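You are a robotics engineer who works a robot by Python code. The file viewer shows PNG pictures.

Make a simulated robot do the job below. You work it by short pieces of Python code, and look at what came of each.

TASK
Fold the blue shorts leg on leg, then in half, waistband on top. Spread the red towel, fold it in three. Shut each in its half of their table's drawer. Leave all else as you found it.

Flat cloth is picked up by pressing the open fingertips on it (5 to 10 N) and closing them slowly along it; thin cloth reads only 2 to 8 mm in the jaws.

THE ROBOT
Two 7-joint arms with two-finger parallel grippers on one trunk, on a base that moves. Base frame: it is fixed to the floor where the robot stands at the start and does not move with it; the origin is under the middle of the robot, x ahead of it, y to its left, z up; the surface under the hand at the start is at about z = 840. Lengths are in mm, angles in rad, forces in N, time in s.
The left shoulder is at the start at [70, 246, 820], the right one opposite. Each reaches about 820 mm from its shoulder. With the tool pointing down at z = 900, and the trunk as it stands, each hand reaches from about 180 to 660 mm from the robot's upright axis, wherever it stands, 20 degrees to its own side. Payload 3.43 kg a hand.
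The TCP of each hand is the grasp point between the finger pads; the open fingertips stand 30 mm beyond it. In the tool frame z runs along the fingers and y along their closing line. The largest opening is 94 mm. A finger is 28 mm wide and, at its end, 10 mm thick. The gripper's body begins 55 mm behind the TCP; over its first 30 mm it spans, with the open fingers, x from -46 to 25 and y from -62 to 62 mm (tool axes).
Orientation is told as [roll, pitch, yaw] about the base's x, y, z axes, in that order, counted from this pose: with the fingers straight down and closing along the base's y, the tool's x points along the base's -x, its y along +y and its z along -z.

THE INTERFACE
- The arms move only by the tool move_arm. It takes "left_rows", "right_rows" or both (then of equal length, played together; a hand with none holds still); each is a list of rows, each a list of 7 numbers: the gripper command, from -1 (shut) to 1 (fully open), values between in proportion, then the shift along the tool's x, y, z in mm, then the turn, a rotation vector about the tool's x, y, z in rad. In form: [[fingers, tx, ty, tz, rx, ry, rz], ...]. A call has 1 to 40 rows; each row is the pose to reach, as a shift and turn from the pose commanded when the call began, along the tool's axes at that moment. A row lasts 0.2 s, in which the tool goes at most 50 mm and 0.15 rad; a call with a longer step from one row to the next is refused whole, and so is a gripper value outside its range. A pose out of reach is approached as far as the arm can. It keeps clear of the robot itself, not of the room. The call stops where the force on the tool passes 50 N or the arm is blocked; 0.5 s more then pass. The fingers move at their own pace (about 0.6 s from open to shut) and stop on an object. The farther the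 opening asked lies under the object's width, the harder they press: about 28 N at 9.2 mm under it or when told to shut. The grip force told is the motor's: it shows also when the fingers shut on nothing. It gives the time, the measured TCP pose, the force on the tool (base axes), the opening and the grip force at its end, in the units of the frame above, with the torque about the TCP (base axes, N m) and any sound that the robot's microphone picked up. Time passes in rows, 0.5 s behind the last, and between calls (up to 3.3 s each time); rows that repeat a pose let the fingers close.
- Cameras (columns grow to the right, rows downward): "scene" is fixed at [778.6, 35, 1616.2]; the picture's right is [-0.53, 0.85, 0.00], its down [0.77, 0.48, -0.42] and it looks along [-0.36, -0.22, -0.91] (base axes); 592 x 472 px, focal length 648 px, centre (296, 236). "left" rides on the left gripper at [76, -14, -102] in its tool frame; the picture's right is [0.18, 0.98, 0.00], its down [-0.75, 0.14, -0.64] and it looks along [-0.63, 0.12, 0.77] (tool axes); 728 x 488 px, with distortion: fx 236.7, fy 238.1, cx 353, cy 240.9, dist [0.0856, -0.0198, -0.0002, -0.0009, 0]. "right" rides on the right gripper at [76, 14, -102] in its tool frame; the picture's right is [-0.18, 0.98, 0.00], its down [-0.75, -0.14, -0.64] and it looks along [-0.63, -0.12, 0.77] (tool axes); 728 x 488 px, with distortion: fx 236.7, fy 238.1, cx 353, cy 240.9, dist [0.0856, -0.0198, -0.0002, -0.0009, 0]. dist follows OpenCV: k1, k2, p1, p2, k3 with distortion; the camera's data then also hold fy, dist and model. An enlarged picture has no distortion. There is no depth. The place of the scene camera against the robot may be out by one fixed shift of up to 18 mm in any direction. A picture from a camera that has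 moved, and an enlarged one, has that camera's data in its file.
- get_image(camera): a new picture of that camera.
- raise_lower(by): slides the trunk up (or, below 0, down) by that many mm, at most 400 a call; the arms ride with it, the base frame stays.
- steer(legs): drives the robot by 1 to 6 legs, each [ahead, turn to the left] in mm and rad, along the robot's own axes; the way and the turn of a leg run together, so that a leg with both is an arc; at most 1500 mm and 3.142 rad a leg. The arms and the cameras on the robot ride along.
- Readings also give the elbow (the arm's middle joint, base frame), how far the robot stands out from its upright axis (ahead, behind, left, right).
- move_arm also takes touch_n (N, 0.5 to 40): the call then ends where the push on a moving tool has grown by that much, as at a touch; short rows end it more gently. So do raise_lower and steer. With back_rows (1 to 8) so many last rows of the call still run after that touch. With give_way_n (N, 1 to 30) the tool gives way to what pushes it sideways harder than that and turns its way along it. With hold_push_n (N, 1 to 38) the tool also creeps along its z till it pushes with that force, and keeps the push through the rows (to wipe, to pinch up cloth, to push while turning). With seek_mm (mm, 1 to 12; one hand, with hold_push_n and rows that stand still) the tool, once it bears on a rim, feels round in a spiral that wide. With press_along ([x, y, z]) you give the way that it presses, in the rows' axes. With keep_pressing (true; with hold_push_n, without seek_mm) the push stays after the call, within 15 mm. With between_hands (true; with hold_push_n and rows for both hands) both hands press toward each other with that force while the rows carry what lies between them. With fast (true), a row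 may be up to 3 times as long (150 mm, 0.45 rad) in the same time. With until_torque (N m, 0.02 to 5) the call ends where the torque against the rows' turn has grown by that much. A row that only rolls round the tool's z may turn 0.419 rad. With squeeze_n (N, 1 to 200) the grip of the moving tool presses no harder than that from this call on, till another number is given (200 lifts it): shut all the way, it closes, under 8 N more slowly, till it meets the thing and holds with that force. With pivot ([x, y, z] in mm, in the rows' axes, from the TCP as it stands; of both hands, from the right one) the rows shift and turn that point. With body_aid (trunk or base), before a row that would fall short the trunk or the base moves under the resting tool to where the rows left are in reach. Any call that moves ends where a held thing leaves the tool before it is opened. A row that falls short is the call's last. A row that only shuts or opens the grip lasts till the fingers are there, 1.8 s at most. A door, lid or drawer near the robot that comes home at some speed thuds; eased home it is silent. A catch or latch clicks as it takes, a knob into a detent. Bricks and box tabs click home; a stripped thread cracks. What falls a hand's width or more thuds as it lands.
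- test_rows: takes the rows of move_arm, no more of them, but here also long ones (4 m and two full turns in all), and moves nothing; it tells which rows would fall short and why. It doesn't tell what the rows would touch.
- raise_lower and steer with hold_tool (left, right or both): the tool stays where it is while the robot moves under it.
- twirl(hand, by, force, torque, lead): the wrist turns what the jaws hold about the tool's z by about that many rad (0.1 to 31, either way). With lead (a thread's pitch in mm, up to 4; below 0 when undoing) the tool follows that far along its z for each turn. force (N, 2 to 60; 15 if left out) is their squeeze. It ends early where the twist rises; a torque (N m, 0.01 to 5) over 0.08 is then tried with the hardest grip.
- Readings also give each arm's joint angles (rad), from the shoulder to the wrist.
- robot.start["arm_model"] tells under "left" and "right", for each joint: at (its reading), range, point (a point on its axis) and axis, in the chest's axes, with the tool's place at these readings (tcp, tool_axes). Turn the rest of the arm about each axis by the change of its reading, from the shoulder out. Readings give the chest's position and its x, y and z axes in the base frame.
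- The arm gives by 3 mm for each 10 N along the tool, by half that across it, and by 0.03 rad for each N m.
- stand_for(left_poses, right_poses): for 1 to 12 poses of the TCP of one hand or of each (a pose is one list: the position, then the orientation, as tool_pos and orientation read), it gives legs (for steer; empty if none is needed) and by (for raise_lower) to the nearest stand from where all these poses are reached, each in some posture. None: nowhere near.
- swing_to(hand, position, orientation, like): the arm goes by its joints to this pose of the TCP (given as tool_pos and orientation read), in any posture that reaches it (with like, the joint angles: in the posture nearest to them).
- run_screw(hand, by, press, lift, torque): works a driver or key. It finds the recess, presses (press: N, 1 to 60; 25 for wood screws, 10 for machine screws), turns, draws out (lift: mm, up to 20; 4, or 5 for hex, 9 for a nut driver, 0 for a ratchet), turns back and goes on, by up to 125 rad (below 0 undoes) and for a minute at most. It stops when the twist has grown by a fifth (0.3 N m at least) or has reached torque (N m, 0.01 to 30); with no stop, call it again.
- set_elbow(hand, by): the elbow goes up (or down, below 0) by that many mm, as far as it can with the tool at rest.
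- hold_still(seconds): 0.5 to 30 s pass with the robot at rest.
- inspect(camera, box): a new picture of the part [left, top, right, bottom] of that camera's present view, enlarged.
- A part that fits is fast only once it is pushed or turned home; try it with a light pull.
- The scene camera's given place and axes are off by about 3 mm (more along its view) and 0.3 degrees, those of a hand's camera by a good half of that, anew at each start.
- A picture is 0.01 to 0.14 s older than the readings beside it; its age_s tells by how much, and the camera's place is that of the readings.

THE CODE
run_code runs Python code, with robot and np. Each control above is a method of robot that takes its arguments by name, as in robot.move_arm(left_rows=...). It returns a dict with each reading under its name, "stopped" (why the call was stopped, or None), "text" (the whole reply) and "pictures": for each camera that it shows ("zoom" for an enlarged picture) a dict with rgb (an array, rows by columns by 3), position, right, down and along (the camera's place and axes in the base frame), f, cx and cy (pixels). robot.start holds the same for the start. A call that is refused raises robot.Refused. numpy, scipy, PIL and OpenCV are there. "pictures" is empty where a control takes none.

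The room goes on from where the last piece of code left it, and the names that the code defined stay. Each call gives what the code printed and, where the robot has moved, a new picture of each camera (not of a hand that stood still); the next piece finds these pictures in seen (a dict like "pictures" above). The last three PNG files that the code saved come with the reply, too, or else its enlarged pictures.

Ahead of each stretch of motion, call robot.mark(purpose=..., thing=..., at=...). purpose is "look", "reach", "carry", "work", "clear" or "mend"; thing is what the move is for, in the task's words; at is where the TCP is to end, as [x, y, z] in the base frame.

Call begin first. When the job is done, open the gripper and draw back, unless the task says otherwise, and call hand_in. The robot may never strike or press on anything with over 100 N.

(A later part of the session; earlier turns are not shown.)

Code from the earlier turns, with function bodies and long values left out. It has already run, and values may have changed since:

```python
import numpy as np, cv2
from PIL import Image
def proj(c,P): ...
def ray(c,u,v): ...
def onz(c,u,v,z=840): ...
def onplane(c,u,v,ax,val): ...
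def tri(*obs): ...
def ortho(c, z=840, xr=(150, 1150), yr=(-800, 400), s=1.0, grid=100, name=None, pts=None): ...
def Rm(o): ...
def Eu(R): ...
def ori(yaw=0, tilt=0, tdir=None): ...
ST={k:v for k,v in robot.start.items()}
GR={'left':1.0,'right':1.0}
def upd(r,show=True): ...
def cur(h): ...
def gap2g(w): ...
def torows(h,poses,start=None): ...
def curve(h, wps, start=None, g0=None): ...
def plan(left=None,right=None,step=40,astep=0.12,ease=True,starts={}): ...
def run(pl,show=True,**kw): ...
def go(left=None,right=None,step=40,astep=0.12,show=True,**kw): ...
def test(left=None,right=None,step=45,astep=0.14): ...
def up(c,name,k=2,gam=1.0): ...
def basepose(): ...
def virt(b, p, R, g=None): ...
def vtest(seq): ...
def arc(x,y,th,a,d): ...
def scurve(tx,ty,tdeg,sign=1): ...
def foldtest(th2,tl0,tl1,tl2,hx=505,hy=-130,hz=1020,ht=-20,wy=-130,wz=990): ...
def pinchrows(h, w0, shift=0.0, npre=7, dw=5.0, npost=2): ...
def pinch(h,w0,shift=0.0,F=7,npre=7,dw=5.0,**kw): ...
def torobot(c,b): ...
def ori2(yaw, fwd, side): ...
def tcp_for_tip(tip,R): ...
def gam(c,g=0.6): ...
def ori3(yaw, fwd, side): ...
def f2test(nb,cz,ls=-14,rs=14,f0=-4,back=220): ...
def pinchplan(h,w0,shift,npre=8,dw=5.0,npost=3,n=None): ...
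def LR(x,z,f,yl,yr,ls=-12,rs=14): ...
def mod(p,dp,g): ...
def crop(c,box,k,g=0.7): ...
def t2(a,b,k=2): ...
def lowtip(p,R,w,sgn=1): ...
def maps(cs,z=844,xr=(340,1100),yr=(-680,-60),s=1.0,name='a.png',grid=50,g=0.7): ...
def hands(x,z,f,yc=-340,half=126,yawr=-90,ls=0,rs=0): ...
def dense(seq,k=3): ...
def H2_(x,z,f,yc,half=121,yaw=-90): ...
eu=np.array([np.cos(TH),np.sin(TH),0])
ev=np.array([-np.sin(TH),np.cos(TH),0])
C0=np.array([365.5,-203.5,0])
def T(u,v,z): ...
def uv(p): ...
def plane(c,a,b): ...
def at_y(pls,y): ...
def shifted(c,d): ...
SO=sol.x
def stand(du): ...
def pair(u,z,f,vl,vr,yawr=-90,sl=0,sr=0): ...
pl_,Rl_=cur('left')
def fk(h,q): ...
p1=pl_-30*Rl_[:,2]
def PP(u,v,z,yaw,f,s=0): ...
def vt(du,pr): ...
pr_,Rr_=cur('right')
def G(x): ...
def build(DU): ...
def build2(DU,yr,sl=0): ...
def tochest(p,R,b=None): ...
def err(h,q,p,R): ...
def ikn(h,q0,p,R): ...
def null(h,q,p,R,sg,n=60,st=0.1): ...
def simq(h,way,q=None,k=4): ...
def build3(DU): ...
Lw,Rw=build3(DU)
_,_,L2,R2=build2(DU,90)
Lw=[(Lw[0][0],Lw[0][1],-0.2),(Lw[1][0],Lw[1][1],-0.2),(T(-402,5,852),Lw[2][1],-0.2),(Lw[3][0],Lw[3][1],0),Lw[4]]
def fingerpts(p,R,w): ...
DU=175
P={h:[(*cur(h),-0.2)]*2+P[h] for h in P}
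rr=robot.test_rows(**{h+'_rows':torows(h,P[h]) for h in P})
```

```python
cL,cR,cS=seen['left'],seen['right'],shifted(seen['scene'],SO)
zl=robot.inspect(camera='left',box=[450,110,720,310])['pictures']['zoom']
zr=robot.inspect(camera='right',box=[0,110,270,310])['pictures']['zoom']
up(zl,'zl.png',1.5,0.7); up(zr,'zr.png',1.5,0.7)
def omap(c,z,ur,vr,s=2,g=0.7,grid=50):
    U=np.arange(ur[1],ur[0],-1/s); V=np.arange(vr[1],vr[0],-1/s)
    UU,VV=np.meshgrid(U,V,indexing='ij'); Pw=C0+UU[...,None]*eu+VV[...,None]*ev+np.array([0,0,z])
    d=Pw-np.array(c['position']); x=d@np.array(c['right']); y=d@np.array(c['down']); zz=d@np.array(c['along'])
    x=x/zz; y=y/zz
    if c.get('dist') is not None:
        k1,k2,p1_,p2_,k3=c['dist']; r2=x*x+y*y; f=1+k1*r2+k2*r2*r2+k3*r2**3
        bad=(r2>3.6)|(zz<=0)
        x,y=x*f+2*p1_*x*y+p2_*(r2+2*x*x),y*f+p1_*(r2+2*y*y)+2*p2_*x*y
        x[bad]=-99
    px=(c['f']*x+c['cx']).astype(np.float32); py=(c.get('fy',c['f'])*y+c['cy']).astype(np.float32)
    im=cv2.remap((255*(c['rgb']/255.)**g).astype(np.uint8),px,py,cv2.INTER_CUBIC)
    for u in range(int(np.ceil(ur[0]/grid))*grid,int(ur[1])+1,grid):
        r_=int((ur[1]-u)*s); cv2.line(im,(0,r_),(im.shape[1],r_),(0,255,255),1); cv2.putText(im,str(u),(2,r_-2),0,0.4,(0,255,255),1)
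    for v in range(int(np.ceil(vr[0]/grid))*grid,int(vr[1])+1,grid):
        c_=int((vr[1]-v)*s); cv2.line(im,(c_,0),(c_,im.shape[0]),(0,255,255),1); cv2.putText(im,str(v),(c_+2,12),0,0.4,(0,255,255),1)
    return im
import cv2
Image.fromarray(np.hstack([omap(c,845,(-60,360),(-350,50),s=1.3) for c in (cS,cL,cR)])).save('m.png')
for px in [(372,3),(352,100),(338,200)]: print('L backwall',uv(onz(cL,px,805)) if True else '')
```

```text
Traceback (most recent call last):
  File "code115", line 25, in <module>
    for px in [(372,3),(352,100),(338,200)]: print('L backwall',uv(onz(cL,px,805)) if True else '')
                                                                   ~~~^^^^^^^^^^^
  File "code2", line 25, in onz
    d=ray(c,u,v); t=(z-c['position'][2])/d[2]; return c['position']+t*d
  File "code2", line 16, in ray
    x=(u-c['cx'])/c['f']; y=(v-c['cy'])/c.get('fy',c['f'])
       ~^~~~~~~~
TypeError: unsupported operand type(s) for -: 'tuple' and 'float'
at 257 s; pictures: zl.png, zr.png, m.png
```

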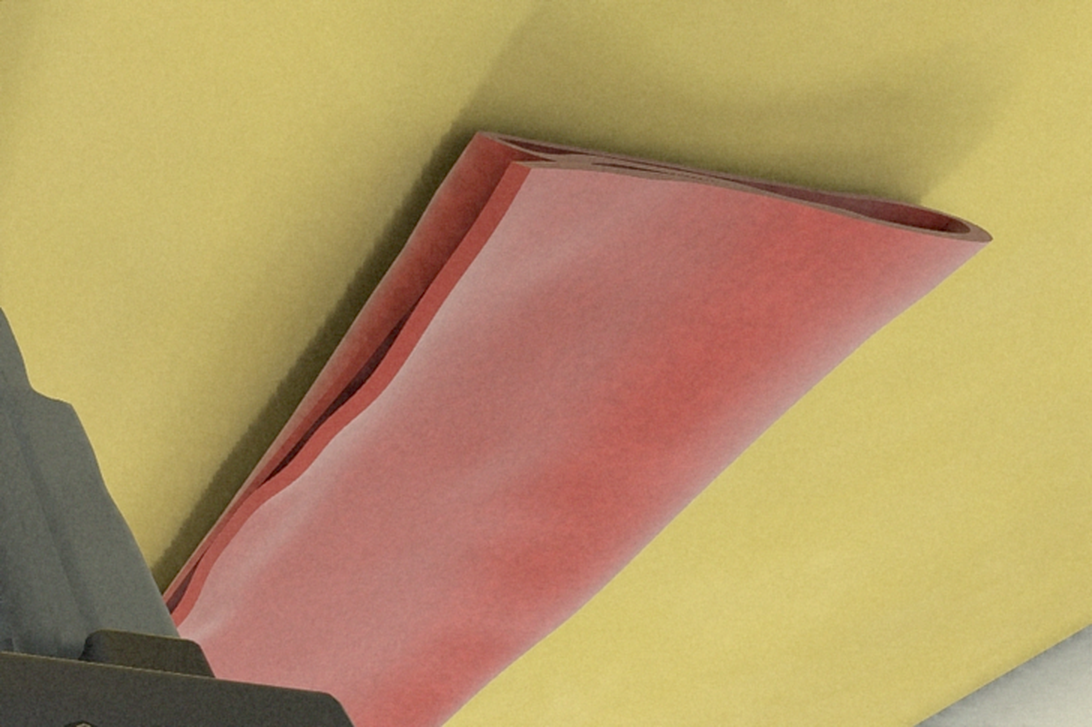

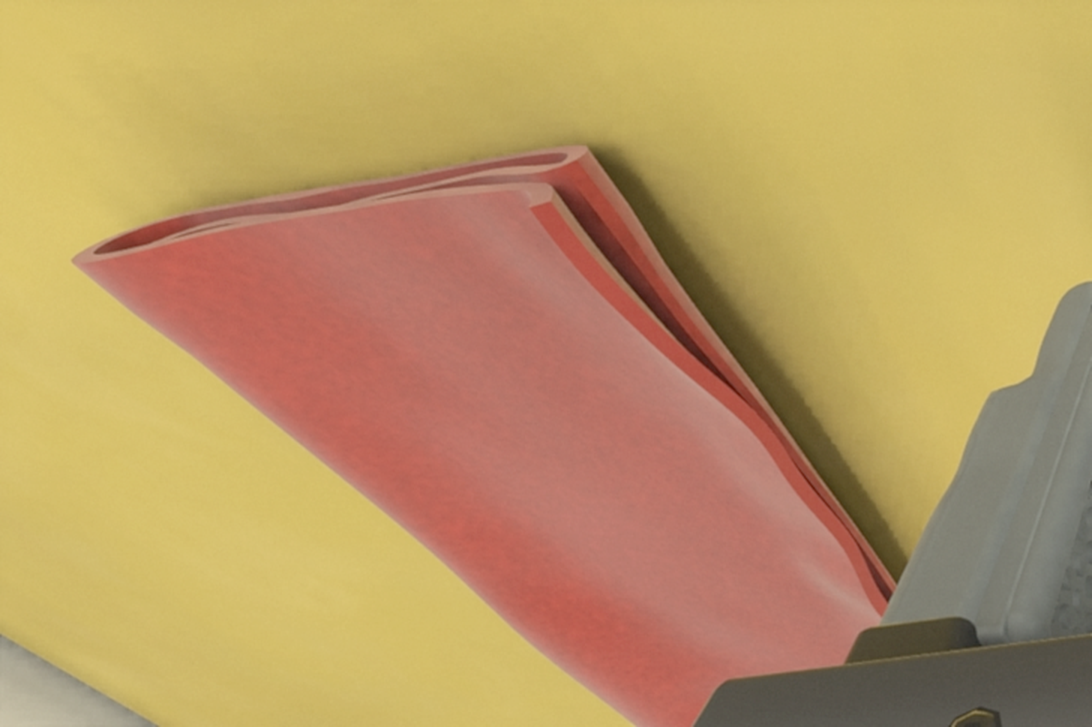

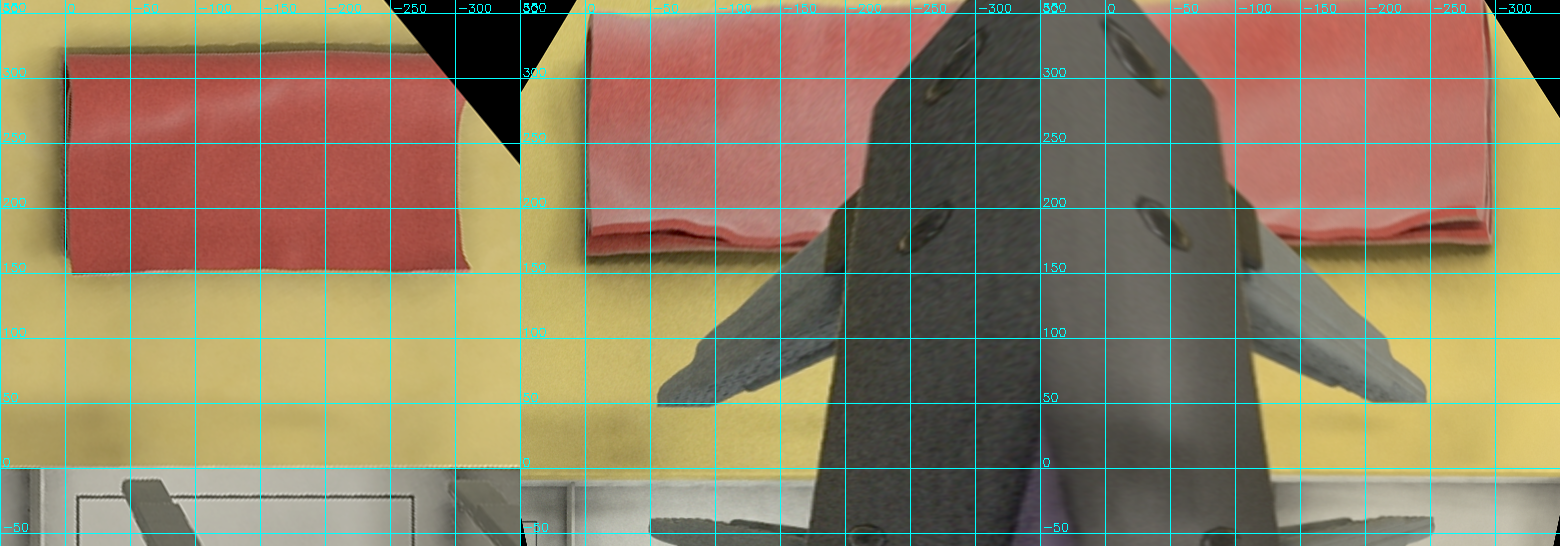

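```python
for px in [(368,3),(351,100),(336,200)]: print('L backwall',uv(onz(cL,*px,805)))
robot.mark(purpose='reach',thing='red towel',at=[float(x) for x in PP(165,-35,905,-90,8)[0]])
r=upd(robot.steer(legs=[[175,0]]))
print(uv(cur('left')[0]),uv(cur('right')[0]),uv(np.array(ST['chest position'])),basepose())
```

```text
L backwall [ -4.4  56.  805. ]
L backwall [-6.10e+00  7.00e-01  8.05e+02]
L backwall [ -5.8 -94.7 805. ]
t=259.2 stopped=None
 left: p=[525.3, -227.7, 932.0] o=[0.131, 0.0, -1.511] F=[0.4, -1.6, -0.2] gap=56.2 gf=0.0 elb=[262.0, -17.0, 1229.0]
 right: p=[539.8, -457.0, 933.5] o=[-0.134, 0.0, 1.63] F=[-2.5, 0.1, -0.9] gap=56.4 gf=0.0 elb=[254.0, -564.0, 1310.0]
 base=[-72.6, -194.5, 0.061] chest=[-72.0, -194.2, 1214.2]
 stops so far: 1
[158.1 -33.4 932. ] [ 159.4 -263.1  933.5] [-436.2   34.5 1214.2] [ -72.         -194.2           3.60063829 1214.2       ]
at 259 s; pictures: scene, right, left
```

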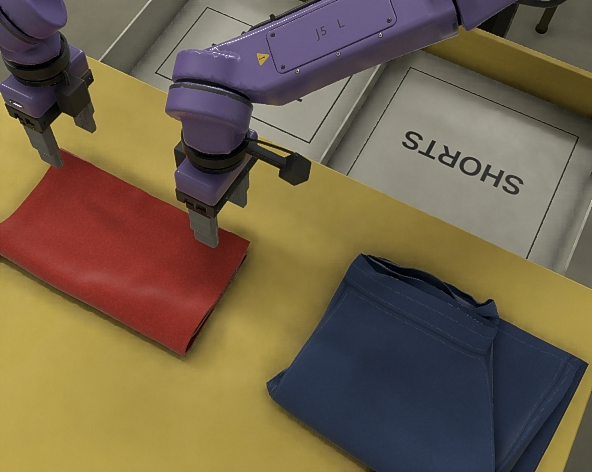

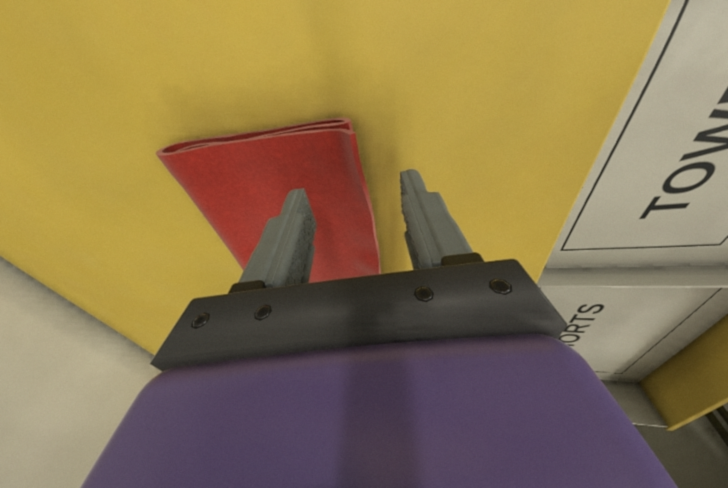

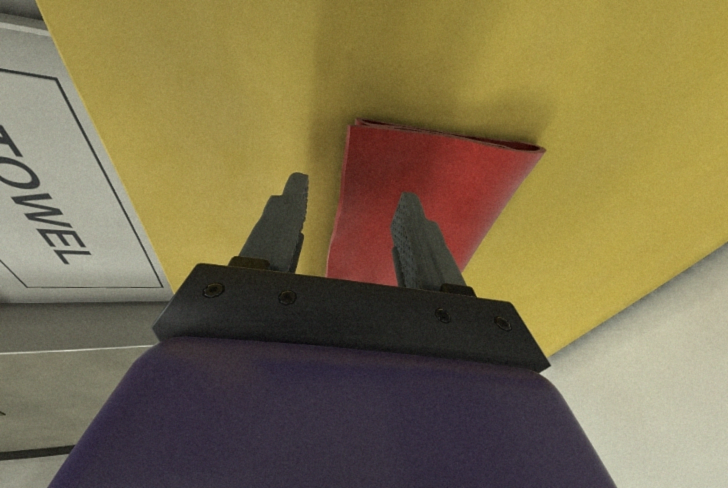

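```python
cL2,cR2=seen['left'],seen['right']
Image.fromarray(np.hstack([omap(cL2,850,(100,350),(-150,50),s=3),omap(cR2,850,(100,350),(-350,-150),s=3)])).save('m.png')
W=52; LN=7
uL,uR=152+W/2,158+W/2
Lg=[(*PP(uL,-35,862,-90,LN),gap2g(W))]; Rg=[(*PP(uR,-262,862,90,LN),gap2g(W))]
Tw=[(0,0,843,LN),(22,0,843,LN),(18,0,872,LN),(-130,-30,868,4),(-250,-41,815,0),(-380,-41,750,-2),(-418,-41,735,-2),(-415,-41,785,-8),(-330,-41,860,-8)]
L2=[G(PP(uL+du,-35+dv,z,-90,f)) for du,dv,z,f in Tw]; R2=[G(PP(uL+du,-262+dv,z,90,f)) for du,dv,z,f in Tw]
r=test(left=Lg+L2,right=Rg+R2)
```

```text
18 rows: left hand would fall short: row 3 (row 3: joint 2 at its end (1 is at the shoulder); short by 29.0 mm and 0.0 rad; another posture of the arm reaches the last pose; with body_aid the robot looks for a place from which the rows are in reach)
at 259 s; pictures: scene, m.png
```

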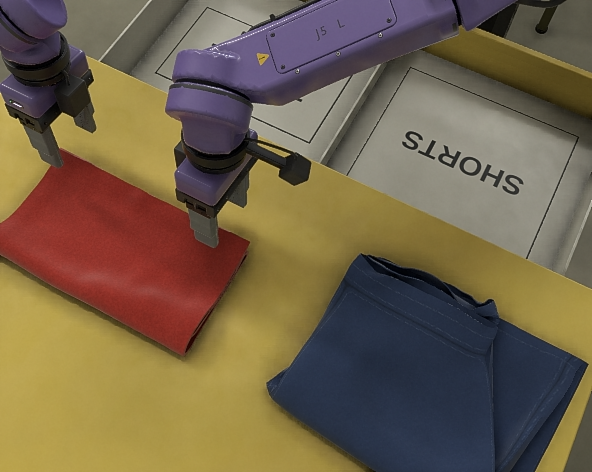

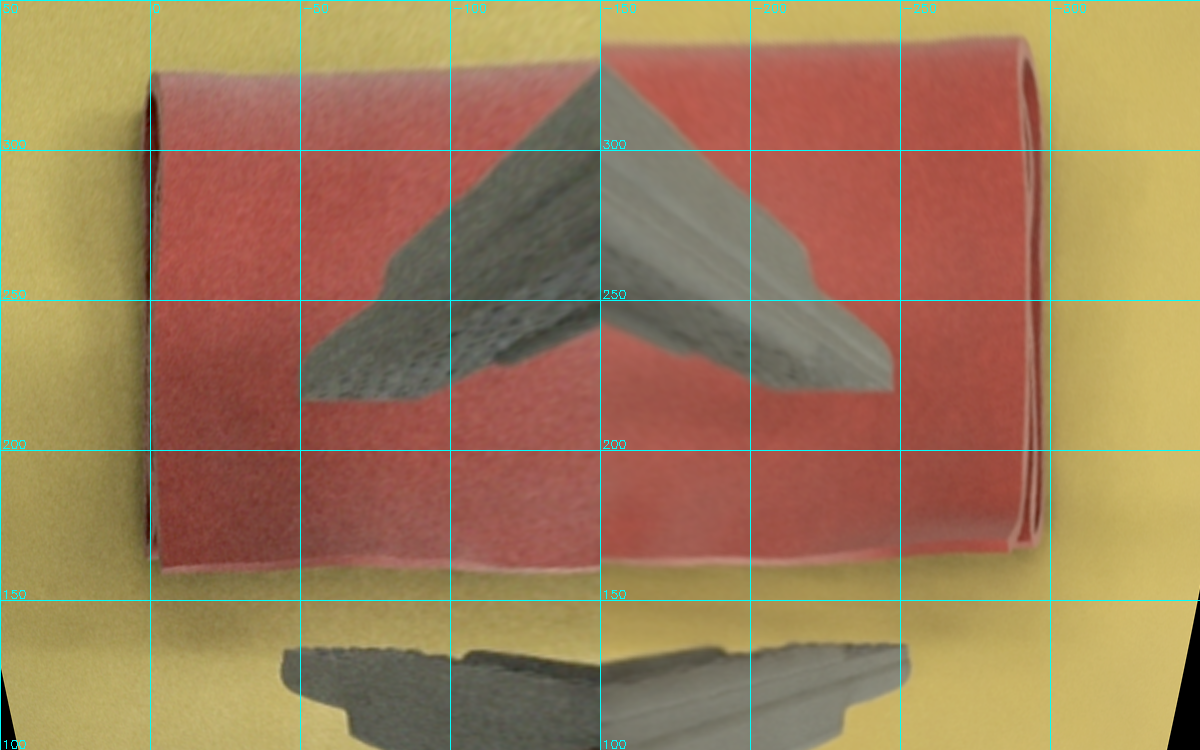

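```python
b0=basepose()
uL,uR=153+W/2,159+W/2
def seq_t(b,vl=-30):
    Tw=[(0,0,862,LN),(0,0,840,LN),(22,0,840,LN),(22,0,846,LN),(18,0,872,LN),(-50,-10,870,6),(-130,-30,868,4),(-250,-41,815,0),(-380,-41,750,-2),(-418,-41,735,-2),(-415,-41,785,-8),(-330,-41,860,-8)]
    return [(b,PP(uL+du,vl+dv,z,-90,f),PP(uR+du,-262+dv,z,90,f)) for du,dv,z,f in Tw]
for name,b in {'trunk-42':(b0[0],b0[1],b0[2],b0[3]-42),'fwd25':(*stand(25),b0[3]),'turn-5':(b0[0],b0[1],b0[2]-5,b0[3]),'fwd15 turn-4':(*stand(15)[:2],b0[2]-4,b0[3]),'turn-8':(b0[0],b0[1],b0[2]-8,b0[3])}.items():
    print(name); vtest(dense(seq_t(b),3))
```

```text
trunk-42
left hand would fall short: row 7, 8, 9, 10, 11, 12 (row 7: joint 2 at its end (1 is at the shoulder); short by 10.0 mm and 0.0 rad; another posture of the arm reaches the last pose; with body_aid the robot looks for a place from which the rows are in reach)
fwd25
every row is in reach
turn-5
every row is in reach
fwd15 turn-4
every row is in reach
turn-8
every row is in reach
at 259 s; pictures: scene
```

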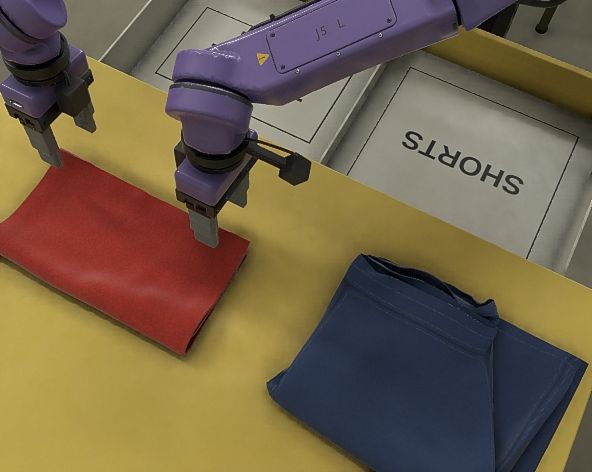

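```python
robot.mark(purpose='reach',thing='red towel',at=[float(x) for x in PP(uL,-32,860,-90,LN)[0]])
r=upd(robot.steer(legs=[[28,0]]))
print(uv(cur('left')[0]),uv(cur('right')[0]),uv(np.array(ST['chest position'])),basepose())
if not r['stopped']:
    r=go(left=[(*PP(uL,-32,860,-90,LN),gap2g(W))],right=[(*PP(uR,-262,860,90,LN),gap2g(W))],step=20)
    print(ST['left_joint angles'])
```

```text
t=260.5 stopped=None
 left: p=[554.2, -226.7, 931.2] o=[0.129, 0.002, -1.513] F=[0.6, -1.4, -0.6] gap=56.2 gf=0.0 elb=[290.0, -15.0, 1229.0]
 right: p=[568.3, -456.1, 932.8] o=[-0.133, 0.0, 1.628] F=[-1.5, 0.2, -1.3] gap=56.4 gf=0.0 elb=[282.0, -562.0, 1310.0]
 base=[-45.1, -191.7, 0.061] chest=[-42.8, -192.5, 1214.1]
 stops so far: 1
[187.1 -34.  931.2] [ 187.9 -263.9  932.8] [-407.    34.5 1214.1] [ -42.8        -192.5           3.51450275 1214.1       ]
t=261.9 stopped=None
 left: p=[539.6, -225.6, 891.7] o=[0.124, -0.002, -1.513] F=[1.3, -1.3, 0.1] gap=52.1 gf=0.1 elb=[290.0, -16.0, 1212.0]
 right: p=[558.6, -454.7, 891.1] o=[-0.124, -0.002, 1.628] F=[-1.8, 0.3, -1.7] gap=52.6 gf=0.1 elb=[292.0, -555.0, 1289.0]
 base=[-45.2, -191.8, 0.061] chest=[-46.3, -192.4, 1214.2]
 left joints allow a turn about the tool's z of: [2.793, -2.618] | right joints allow a turn about the tool's z of: [4.887, -2.269] | stops so far: 1
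[1.632, -0.241, 0.864, 0.81, -0.756, -1.223, -0.295]
at 262 s; pictures: scene, right, left
```

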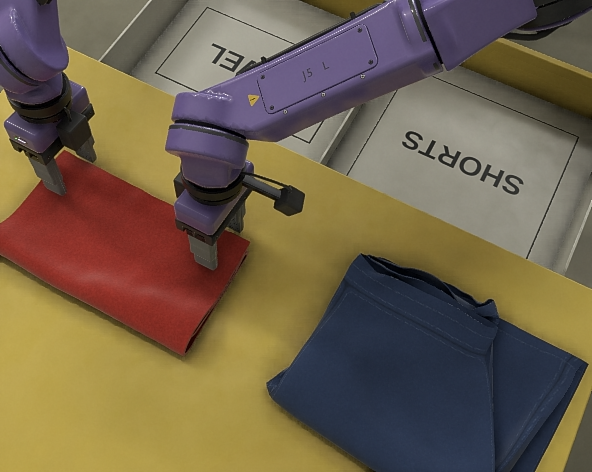

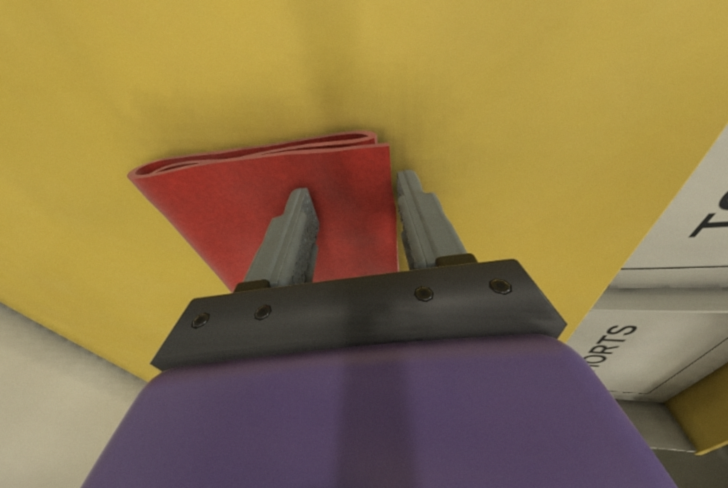

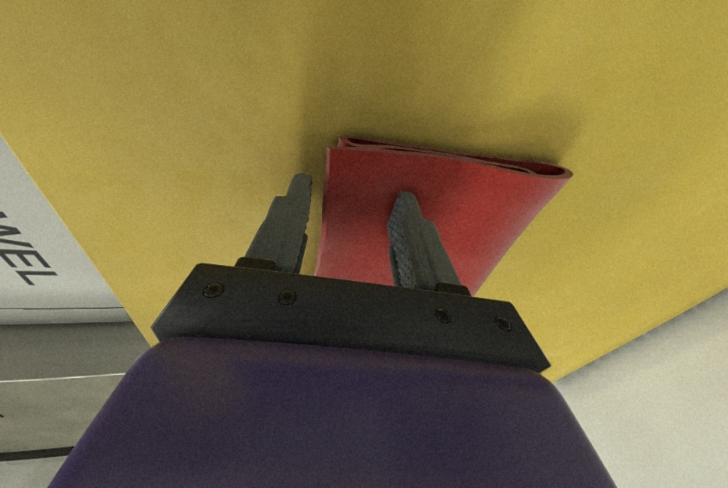

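```python
robot.mark(purpose='work',thing='red towel',at=[float(x) for x in PP(uL+20,-32,843,-90,LN)[0]])
sh=20*eu
r=upd(robot.move_arm(left_rows=pinchplan('left',W,sh,npre=9,npost=3),right_rows=pinchplan('right',W,sh,npre=9,npost=3),hold_push_n=8))
GR['left']=GR['right']=-1.0
for h in('left','right'):
    p,R=cur(h); print(h,uv(p+30*R[:,2]))
```

```text
t=266.4 stopped=None
 left: p=[560.7, -224.2, 877.2] o=[0.133, -0.007, -1.515] F=[-0.5, -2.9, 8.5] gap=10.3 gf=27.1 elb=[279.0, -41.0, 1174.0]
 right: p=[580.2, -452.4, 877.8] o=[-0.136, 0.0, 1.632] F=[-4.6, 0.3, 7.7] gap=14.2 gf=26.2 elb=[304.0, -542.0, 1267.0]
 base=[-45.2, -191.8, 0.061] chest=[-49.1, -191.9, 1214.3]
 left joints allow a turn about the tool's z of: [2.618, -3.491] | right joints allow a turn about the tool's z of: [4.887, -2.269] | stops so far: 1
left [197.7 -32.1 847.5]
right [ 204.1 -260.8  848.1]
at 266 s; pictures: scene, right, left
```

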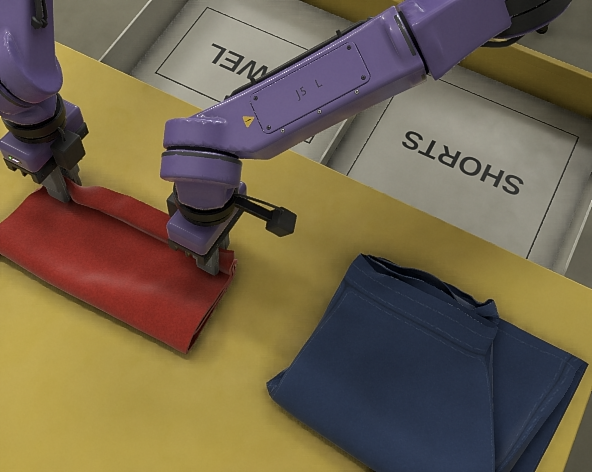

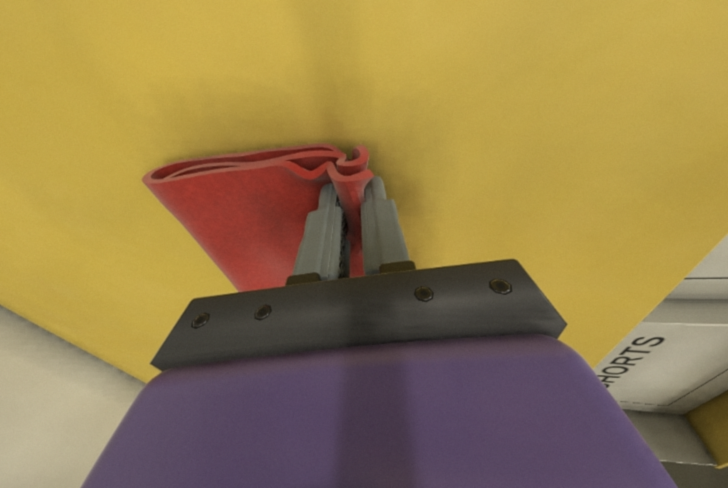

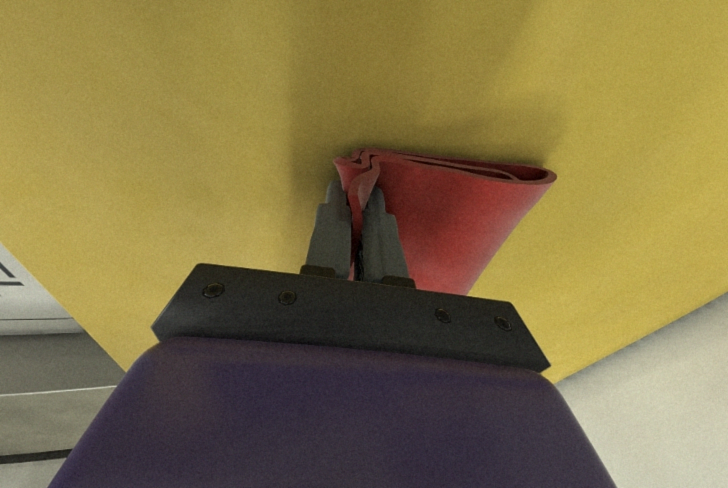

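```python
zl=robot.inspect(camera='left',box=[300,130,430,230])['pictures']['zoom']
zr=robot.inspect(camera='right',box=[280,130,410,230])['pictures']['zoom']
up(zl,'zl.png',1.3,0.6); up(zr,'zr.png',1.3,0.6)
```

```text
at 266 s; pictures: zl.png, zr.png
```

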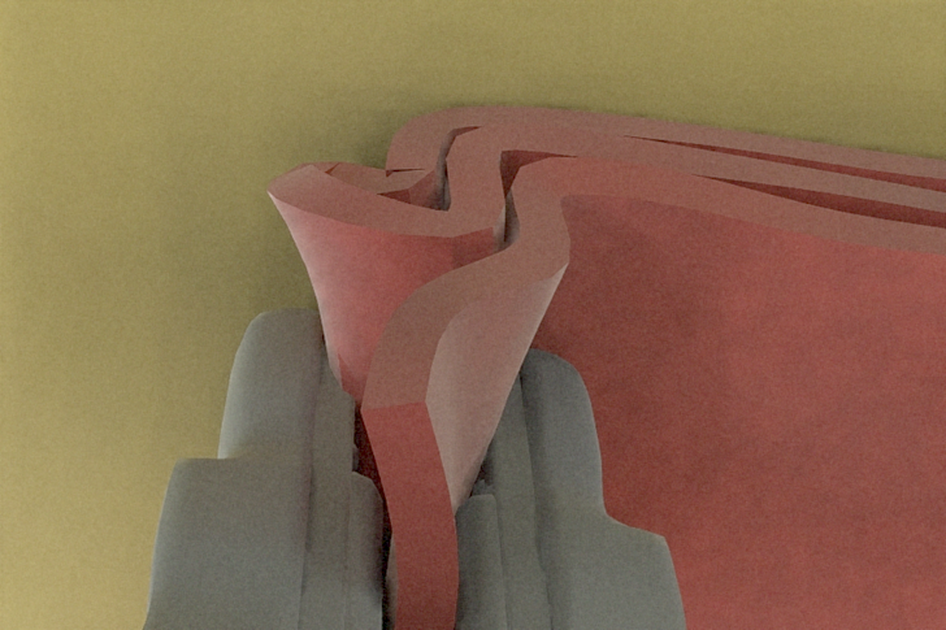

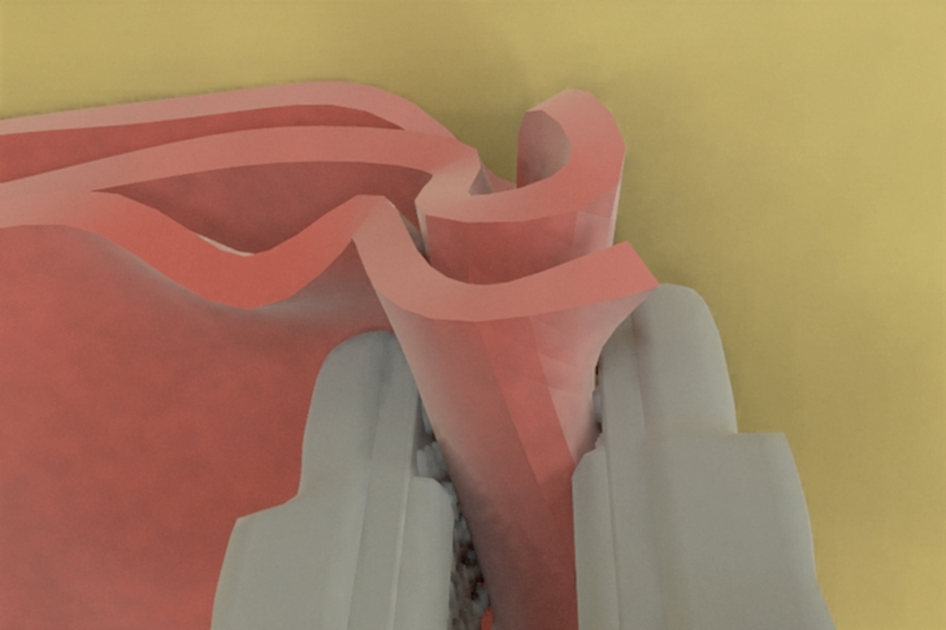

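```python
def TW(u,dv,z,f,g=-1,du=0): return (*PP(u,-32+dv,z,-90,f),g),(*PP(u+du,-261+dv,z,90,f),g)
ws=[TW(196,0,858,7,du=6),TW(170,-8,868,7,du=4),TW(70,-36,868,6,du=0)]
P=plan([w[0] for w in ws],[w[1] for w in ws],step=22)
P={h:[(cur(h)[0]+[0,0,1.5],cur(h)[1],-1),(cur(h)[0]+[0,0,3],cur(h)[1],-1)]+P[h] for h in P}
robot.mark(purpose='carry',thing='red towel',at=[float(x) for x in TW(-222,-43,741,0)[0][0]])
r=run(P)
```

```text
t=269.0 stopped=None
 left: p=[438.4, -268.1, 893.5] o=[0.101, 0.003, -1.51] F=[0.5, -2.4, -0.6] gap=10.1 gf=26.3 elb=[283.0, -23.0, 1266.0]
 right: p=[451.1, -496.8, 893.2] o=[-0.091, -0.005, 1.63] F=[-1.0, 0.4, -1.6] gap=13.9 gf=24.6 elb=[241.0, -603.0, 1338.0]
 base=[-45.2, -191.8, 0.061] chest=[-45.6, -192.4, 1213.8]
 left joints allow a turn about the tool's z of: [3.142, -1.047] | right joints allow a turn about the tool's z of: [5.411, -2.443] | stops so far: 1
at 269 s; pictures: scene, right, left
```

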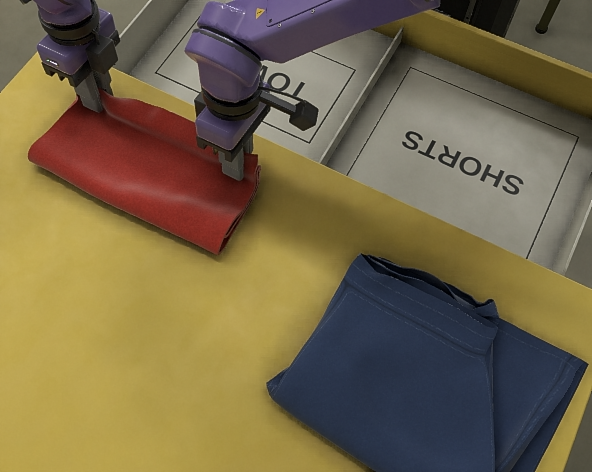

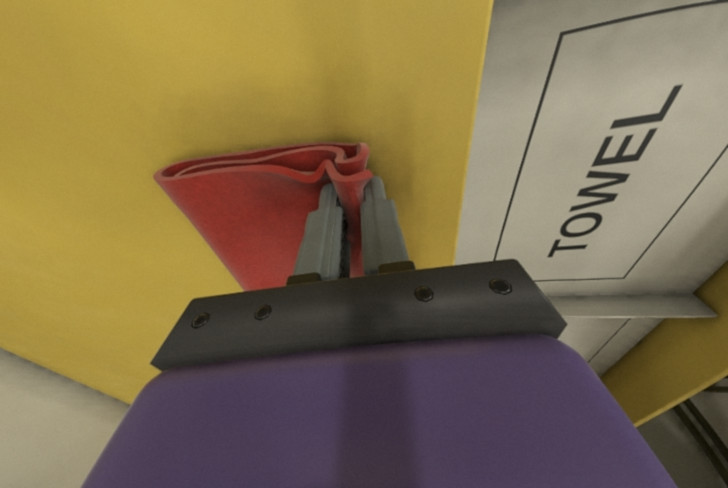

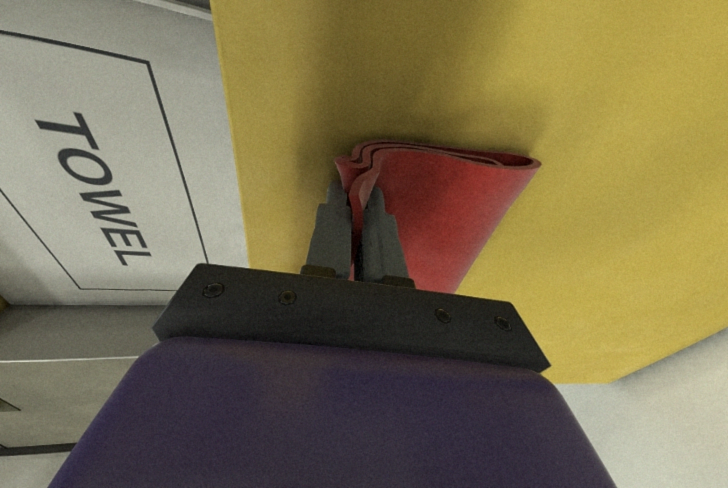

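```python
ws=[TW(0,-43,863,5),TW(-62,-43,840,3),TW(-118,-43,797,1),TW(-172,-43,760,0),TW(-220,-43,746,-1)]
P=plan([w[0] for w in ws],[w[1] for w in ws],step=18)
rr=robot.test_rows(**{h+'_rows':torows(h,P[h]) for h in P}); print(len(P['left']),rr['text'])
if 'every row' in rr['text']:
    robot.mark(purpose='carry',thing='red towel',at=[float(x) for x in ws[-1][0][0]])
    r=run(P)
    for h in('left','right'):
        p,R=cur(h); print(h,uv(p+30*R[:,2]),ST[h+'_joint angles'])
```

```text
19 every row is in reach
t=273.3 stopped=None
 left: p=[149.9, -291.6, 777.4] o=[-0.021, 0.005, -1.513] F=[1.1, -1.7, -0.3] gap=9.9 gf=25.9 elb=[274.0, -21.0, 1125.0]
 right: p=[163.8, -519.6, 775.6] o=[0.01, 0.002, 1.632] F=[-2.3, 0.7, -1.5] gap=13.9 gf=24.6 elb=[159.0, -696.0, 1251.0]
 base=[-45.2, -191.8, 0.061] chest=[-46.4, -192.6, 1214.6]
 left joints allow a turn about the tool's z of: [3.84, -2.094] | right joints allow a turn about the tool's z of: [3.142, -3.84] | stops so far: 1
left [-220.9  -75.4  747.4] [1.302, -0.25, 0.972, 1.723, -1.56, -1.302, 0.922]
right [-219.9 -304.   745.6] [2.168, 1.171, -0.258, 2.372, -2.423, -0.74, 0.159]
at 273 s; pictures: scene, right, left
```

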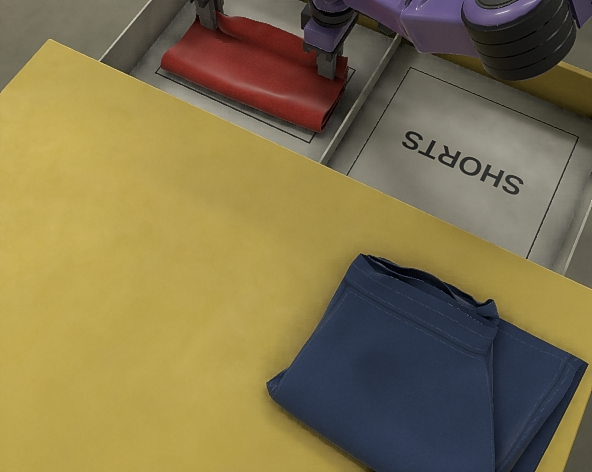

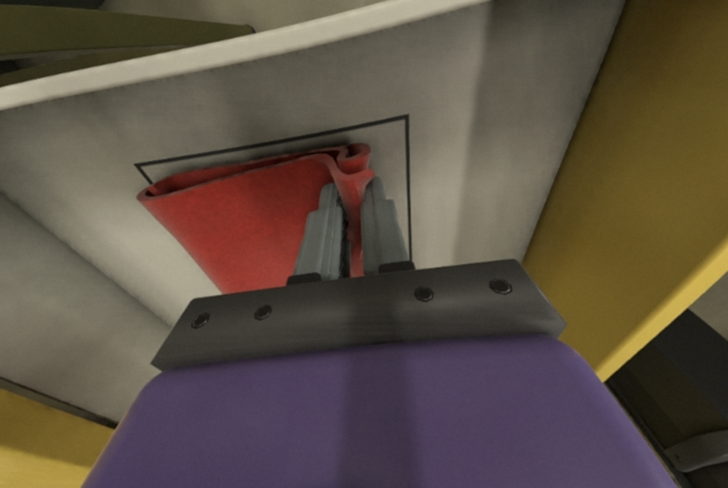

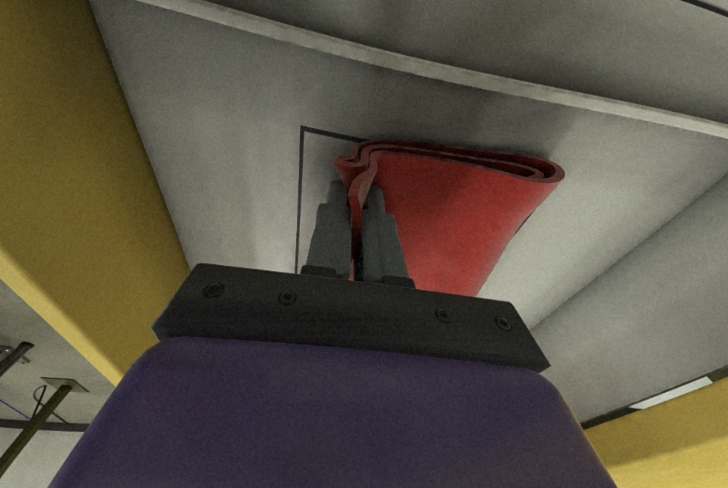

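```python
ws=[TW(-238,-43,790,-8,gap2g(58)),TW(-170,-30,868,-6,gap2g(58))]
st={h:(cur(h)[0]-20*eu+[0,0,2],cur(h)[1],gap2g(58)) for h in('left','right')}
pre={h:[(cur(h)[0]-20*f*eu+[0,0,2*f],cur(h)[1],gap2g(12+46*f)) for f in(0.25,0.5,0.75,1,1)] for h in('left','right')}
```

```text
at 273 s; pictures: none, as the robot has not moved
```

```python
g58=gap2g(58); sv=dict(GR); GR['left']=GR['right']=g58
P=plan([w[0] for w in ws],[w[1] for w in ws],step=30,starts={h:st[h][:2] for h in st}); GR.update(sv)
P={h:pre[h]+P[h] for h in P}
rr=robot.test_rows(**{h+'_rows':torows(h,P[h]) for h in P}); print(len(P['left']),rr['text'])
if 'every row' in rr['text']:
    robot.mark(purpose='clear',thing='red towel',at=[float(x) for x in ws[-1][0][0]])
    r=run(P)
    for h in('left','right'):
        p,R=cur(h); print(h,uv(p+30*R[:,2]),ST[h+'_joint angles'])
```

```text
11 right hand would fall short: row 8, 9, 10, 11 (row 8: joint 4 at its end (1 is at the shoulder); short by 9.0 mm and 0.0 rad; the last pose is in reach with the trunk moved by -300.0 mm; with body_aid the robot looks for a place from which the rows are in reach)
at 273 s; pictures: scene
```

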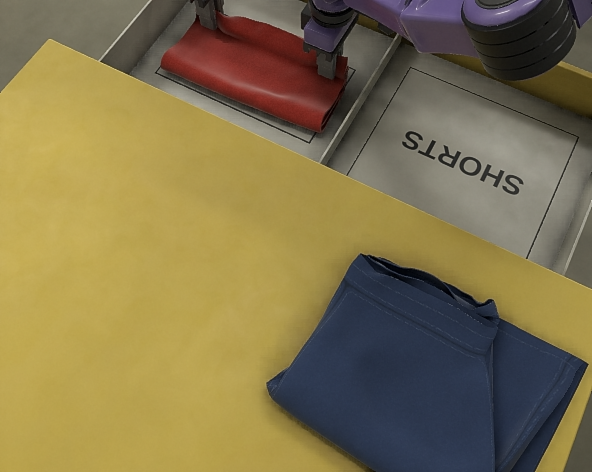

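```python
ws=[TW(-233,-43,788,-15,g58),TW(-130,-30,868,-10,g58)]
sv=dict(GR); GR['left']=GR['right']=g58
P=plan([w[0] for w in ws],[w[1] for w in ws],step=30,starts={h:st[h][:2] for h in st}); GR.update(sv)
P={h:pre[h]+P[h] for h in P}
rr=robot.test_rows(**{h+'_rows':torows(h,P[h]) for h in P}); print(len(P['left']),rr['text'])
if 'every row' in rr['text']:
    robot.mark(purpose='clear',thing='red towel',at=[float(x) for x in ws[-1][0][0]])
    r=run(P)
    for h in('left','right'):
        p,R=cur(h); print(h,uv(p+30*R[:,2]),ST[h+'_joint angles'])
```

```text
13 every row is in reach
t=276.4 stopped=None
 left: p=[245.0, -271.5, 897.7] o=[-0.178, -0.002, -1.51] F=[0.2, -2.0, -1.0] gap=57.8 gf=0.1 elb=[298.0, 53.0, 1181.0]
 right: p=[258.4, -501.2, 897.0] o=[0.181, 0.005, 1.627] F=[-2.6, -0.7, -2.0] gap=57.8 gf=0.0 elb=[206.0, -589.0, 1395.0]
 base=[-45.3, -191.8, 0.061] chest=[-46.2, -192.7, 1214.5]
 left joints allow a turn about the tool's z of: [3.84, -2.793] | right joints allow a turn about the tool's z of: [5.585, -2.618] | stops so far: 1
left [-129.5  -61.   868.2] [1.485, 0.019, 1.271, 1.766, -1.103, -1.494, 0.592]
right [-129.5 -291.2  867.5] [2.548, 0.59, -0.173, 2.372, -1.028, -0.571, -0.724]
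at 276 s; pictures: scene, right, left
```

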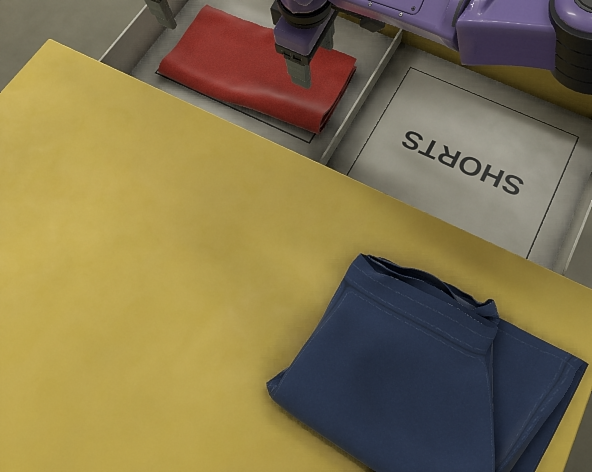

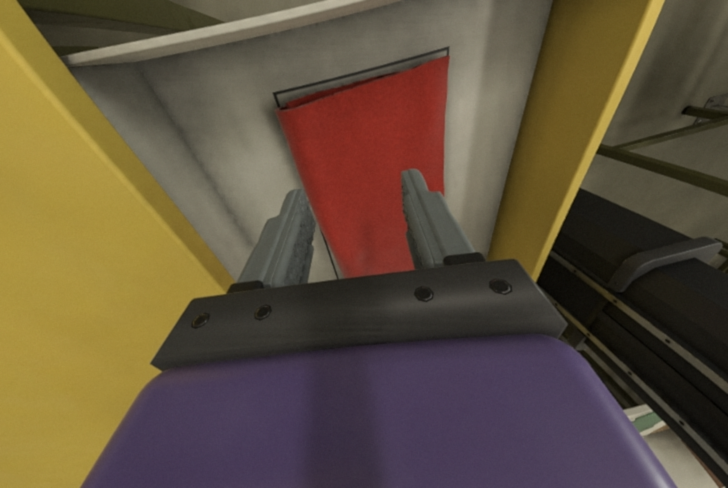

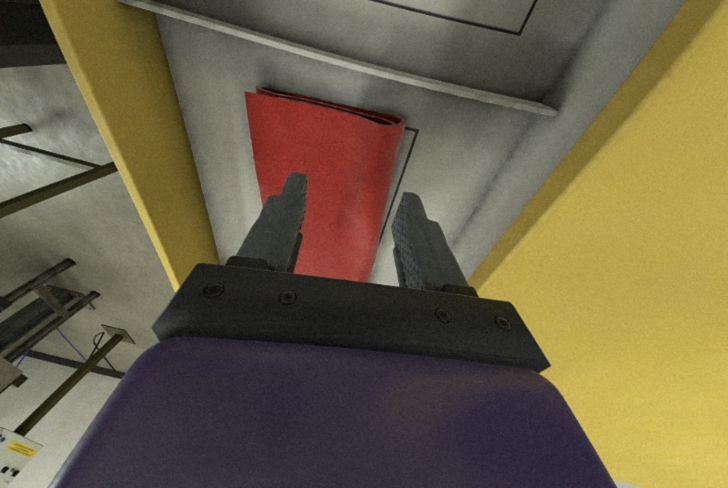

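```python
cS=shifted(seen['scene'],SO)
Image.fromarray(omap(cS,850,(30,360),(80,470),s=3,g=0.5)).save('m.png')
b0=basepose(); print(b0)
def seq_s(b,vl=398,vr=180):
    S=[(-50,-200,900,0),(110,0,890,11),(110,0,843,11),(134,0,843,11),(120,0,870,11),(-20,-87,862,5),(-130,-87,800,2),(-247,-87,746,-3),(-269,-87,748,-3),(-262,-87,790,-16),(-150,-87,868,-12)]
    return [(b,PP(u,vl+dv,z,-90,f),PP(u,vr+dv,z,90,f)) for u,dv,z,f in S]
for name,b in {'here':tuple(b0),'back30':(*stand(-30),b0[3]),'back50':(*stand(-50),b0[3]),'turn+8':(b0[0],b0[1],b0[2]+8,b0[3]),'back30 turn+8':(*stand(-30)[:2],b0[2]+8,b0[3])}.items():
    print(name); vtest(dense(seq_s(b),3))
```

```text
[ -46.2        -192.7           3.52022163 1214.5       ]
here
every row is in reach
back30
right hand would fall short: row 9, 10, 11 (row 9: the arm would meet the robot's body; short by 9.0 mm and 0.0 rad; the last pose is in reach with the trunk moved by -350.0 mm; with body_aid the robot looks for a place from which the rows are in reach)
back50
right hand would fall short: row 6, 7, 8, 9, 10, 11, 12, 13 (row 6: the arm would meet the robot's body; short by 12.0 mm and 0.0 rad; the last pose is in reach with the trunk moved by -350.0 mm; with body_aid the robot looks for a place from which the rows are in reach)
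turn+8
every row is in reach
back30 turn+8
every row is in reach
at 276 s; pictures: scene, m.png
```

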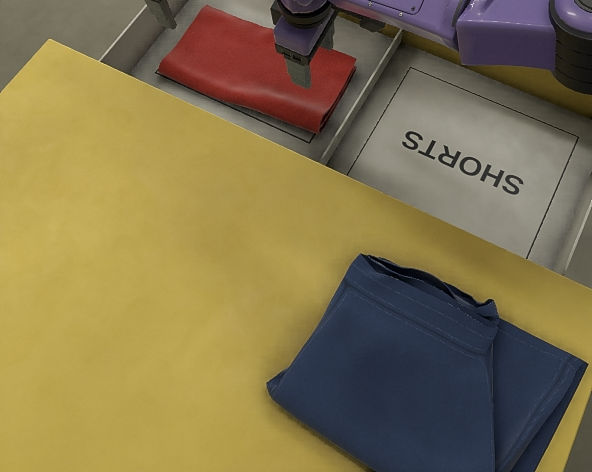

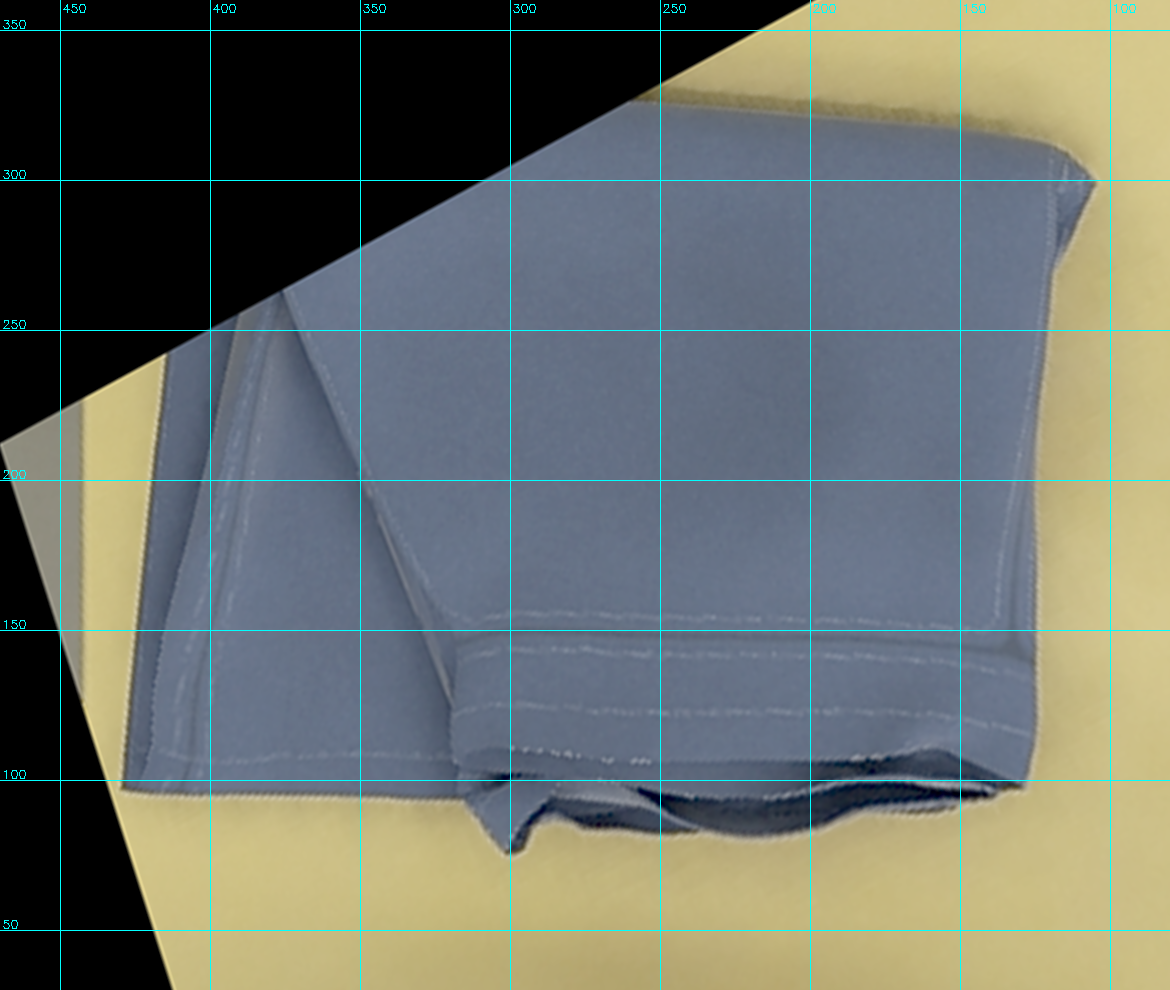

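```python
g62=gap2g(62)
Lw=[(*PP(-70,120,900,-90,0),g62),(*PP(50,385,900,-90,11),g62)]
Rw=[(*PP(-70,-110,900,90,0),g62),(*PP(50,182,900,90,11),g62)]
P=plan(Lw,Rw,step=42)
rr=robot.test_rows(**{h+'_rows':torows(h,P[h]) for h in P}); print(len(P['left']),rr['text'])
if 'every row' in rr['text']:
    robot.mark(purpose='reach',thing='blue shorts',at=[float(x) for x in PP(112,385,860,-90,11)[0]])
    r=run(P)
    for h in('left','right'):
        p,R=cur(h); print(h,uv(p+30*R[:,2]),ST[h+'_joint angles'])
```

```text
14 every row is in reach
t=279.8 stopped=None
 left: p=[386.0, 184.5, 930.0] o=[0.194, 0.002, -1.508] F=[0.5, -1.3, -1.0] gap=61.9 gf=0.1 elb=[70.0, 342.0, 1212.0]
 right: p=[399.3, -19.5, 931.2] o=[-0.192, 0.0, 1.628] F=[-2.0, 0.0, -1.3] gap=61.9 gf=0.1 elb=[291.0, -305.0, 1283.0]
 base=[-45.3, -191.8, 0.061] chest=[-46.1, -192.3, 1214.3]
 left joints allow a turn about the tool's z of: [2.443, -3.491] | right joints allow a turn about the tool's z of: [0.524, -3.316] | stops so far: 1
left [ 48.6 386.3 900.6] [1.698, 1.393, 1.143, 2.054, -1.449, -1.351, -0.468]
right [ 50.1 181.7 901.8] [1.894, -0.318, 0.942, 1.302, -0.909, -1.143, 0.213]
at 280 s; pictures: scene, right, left
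```

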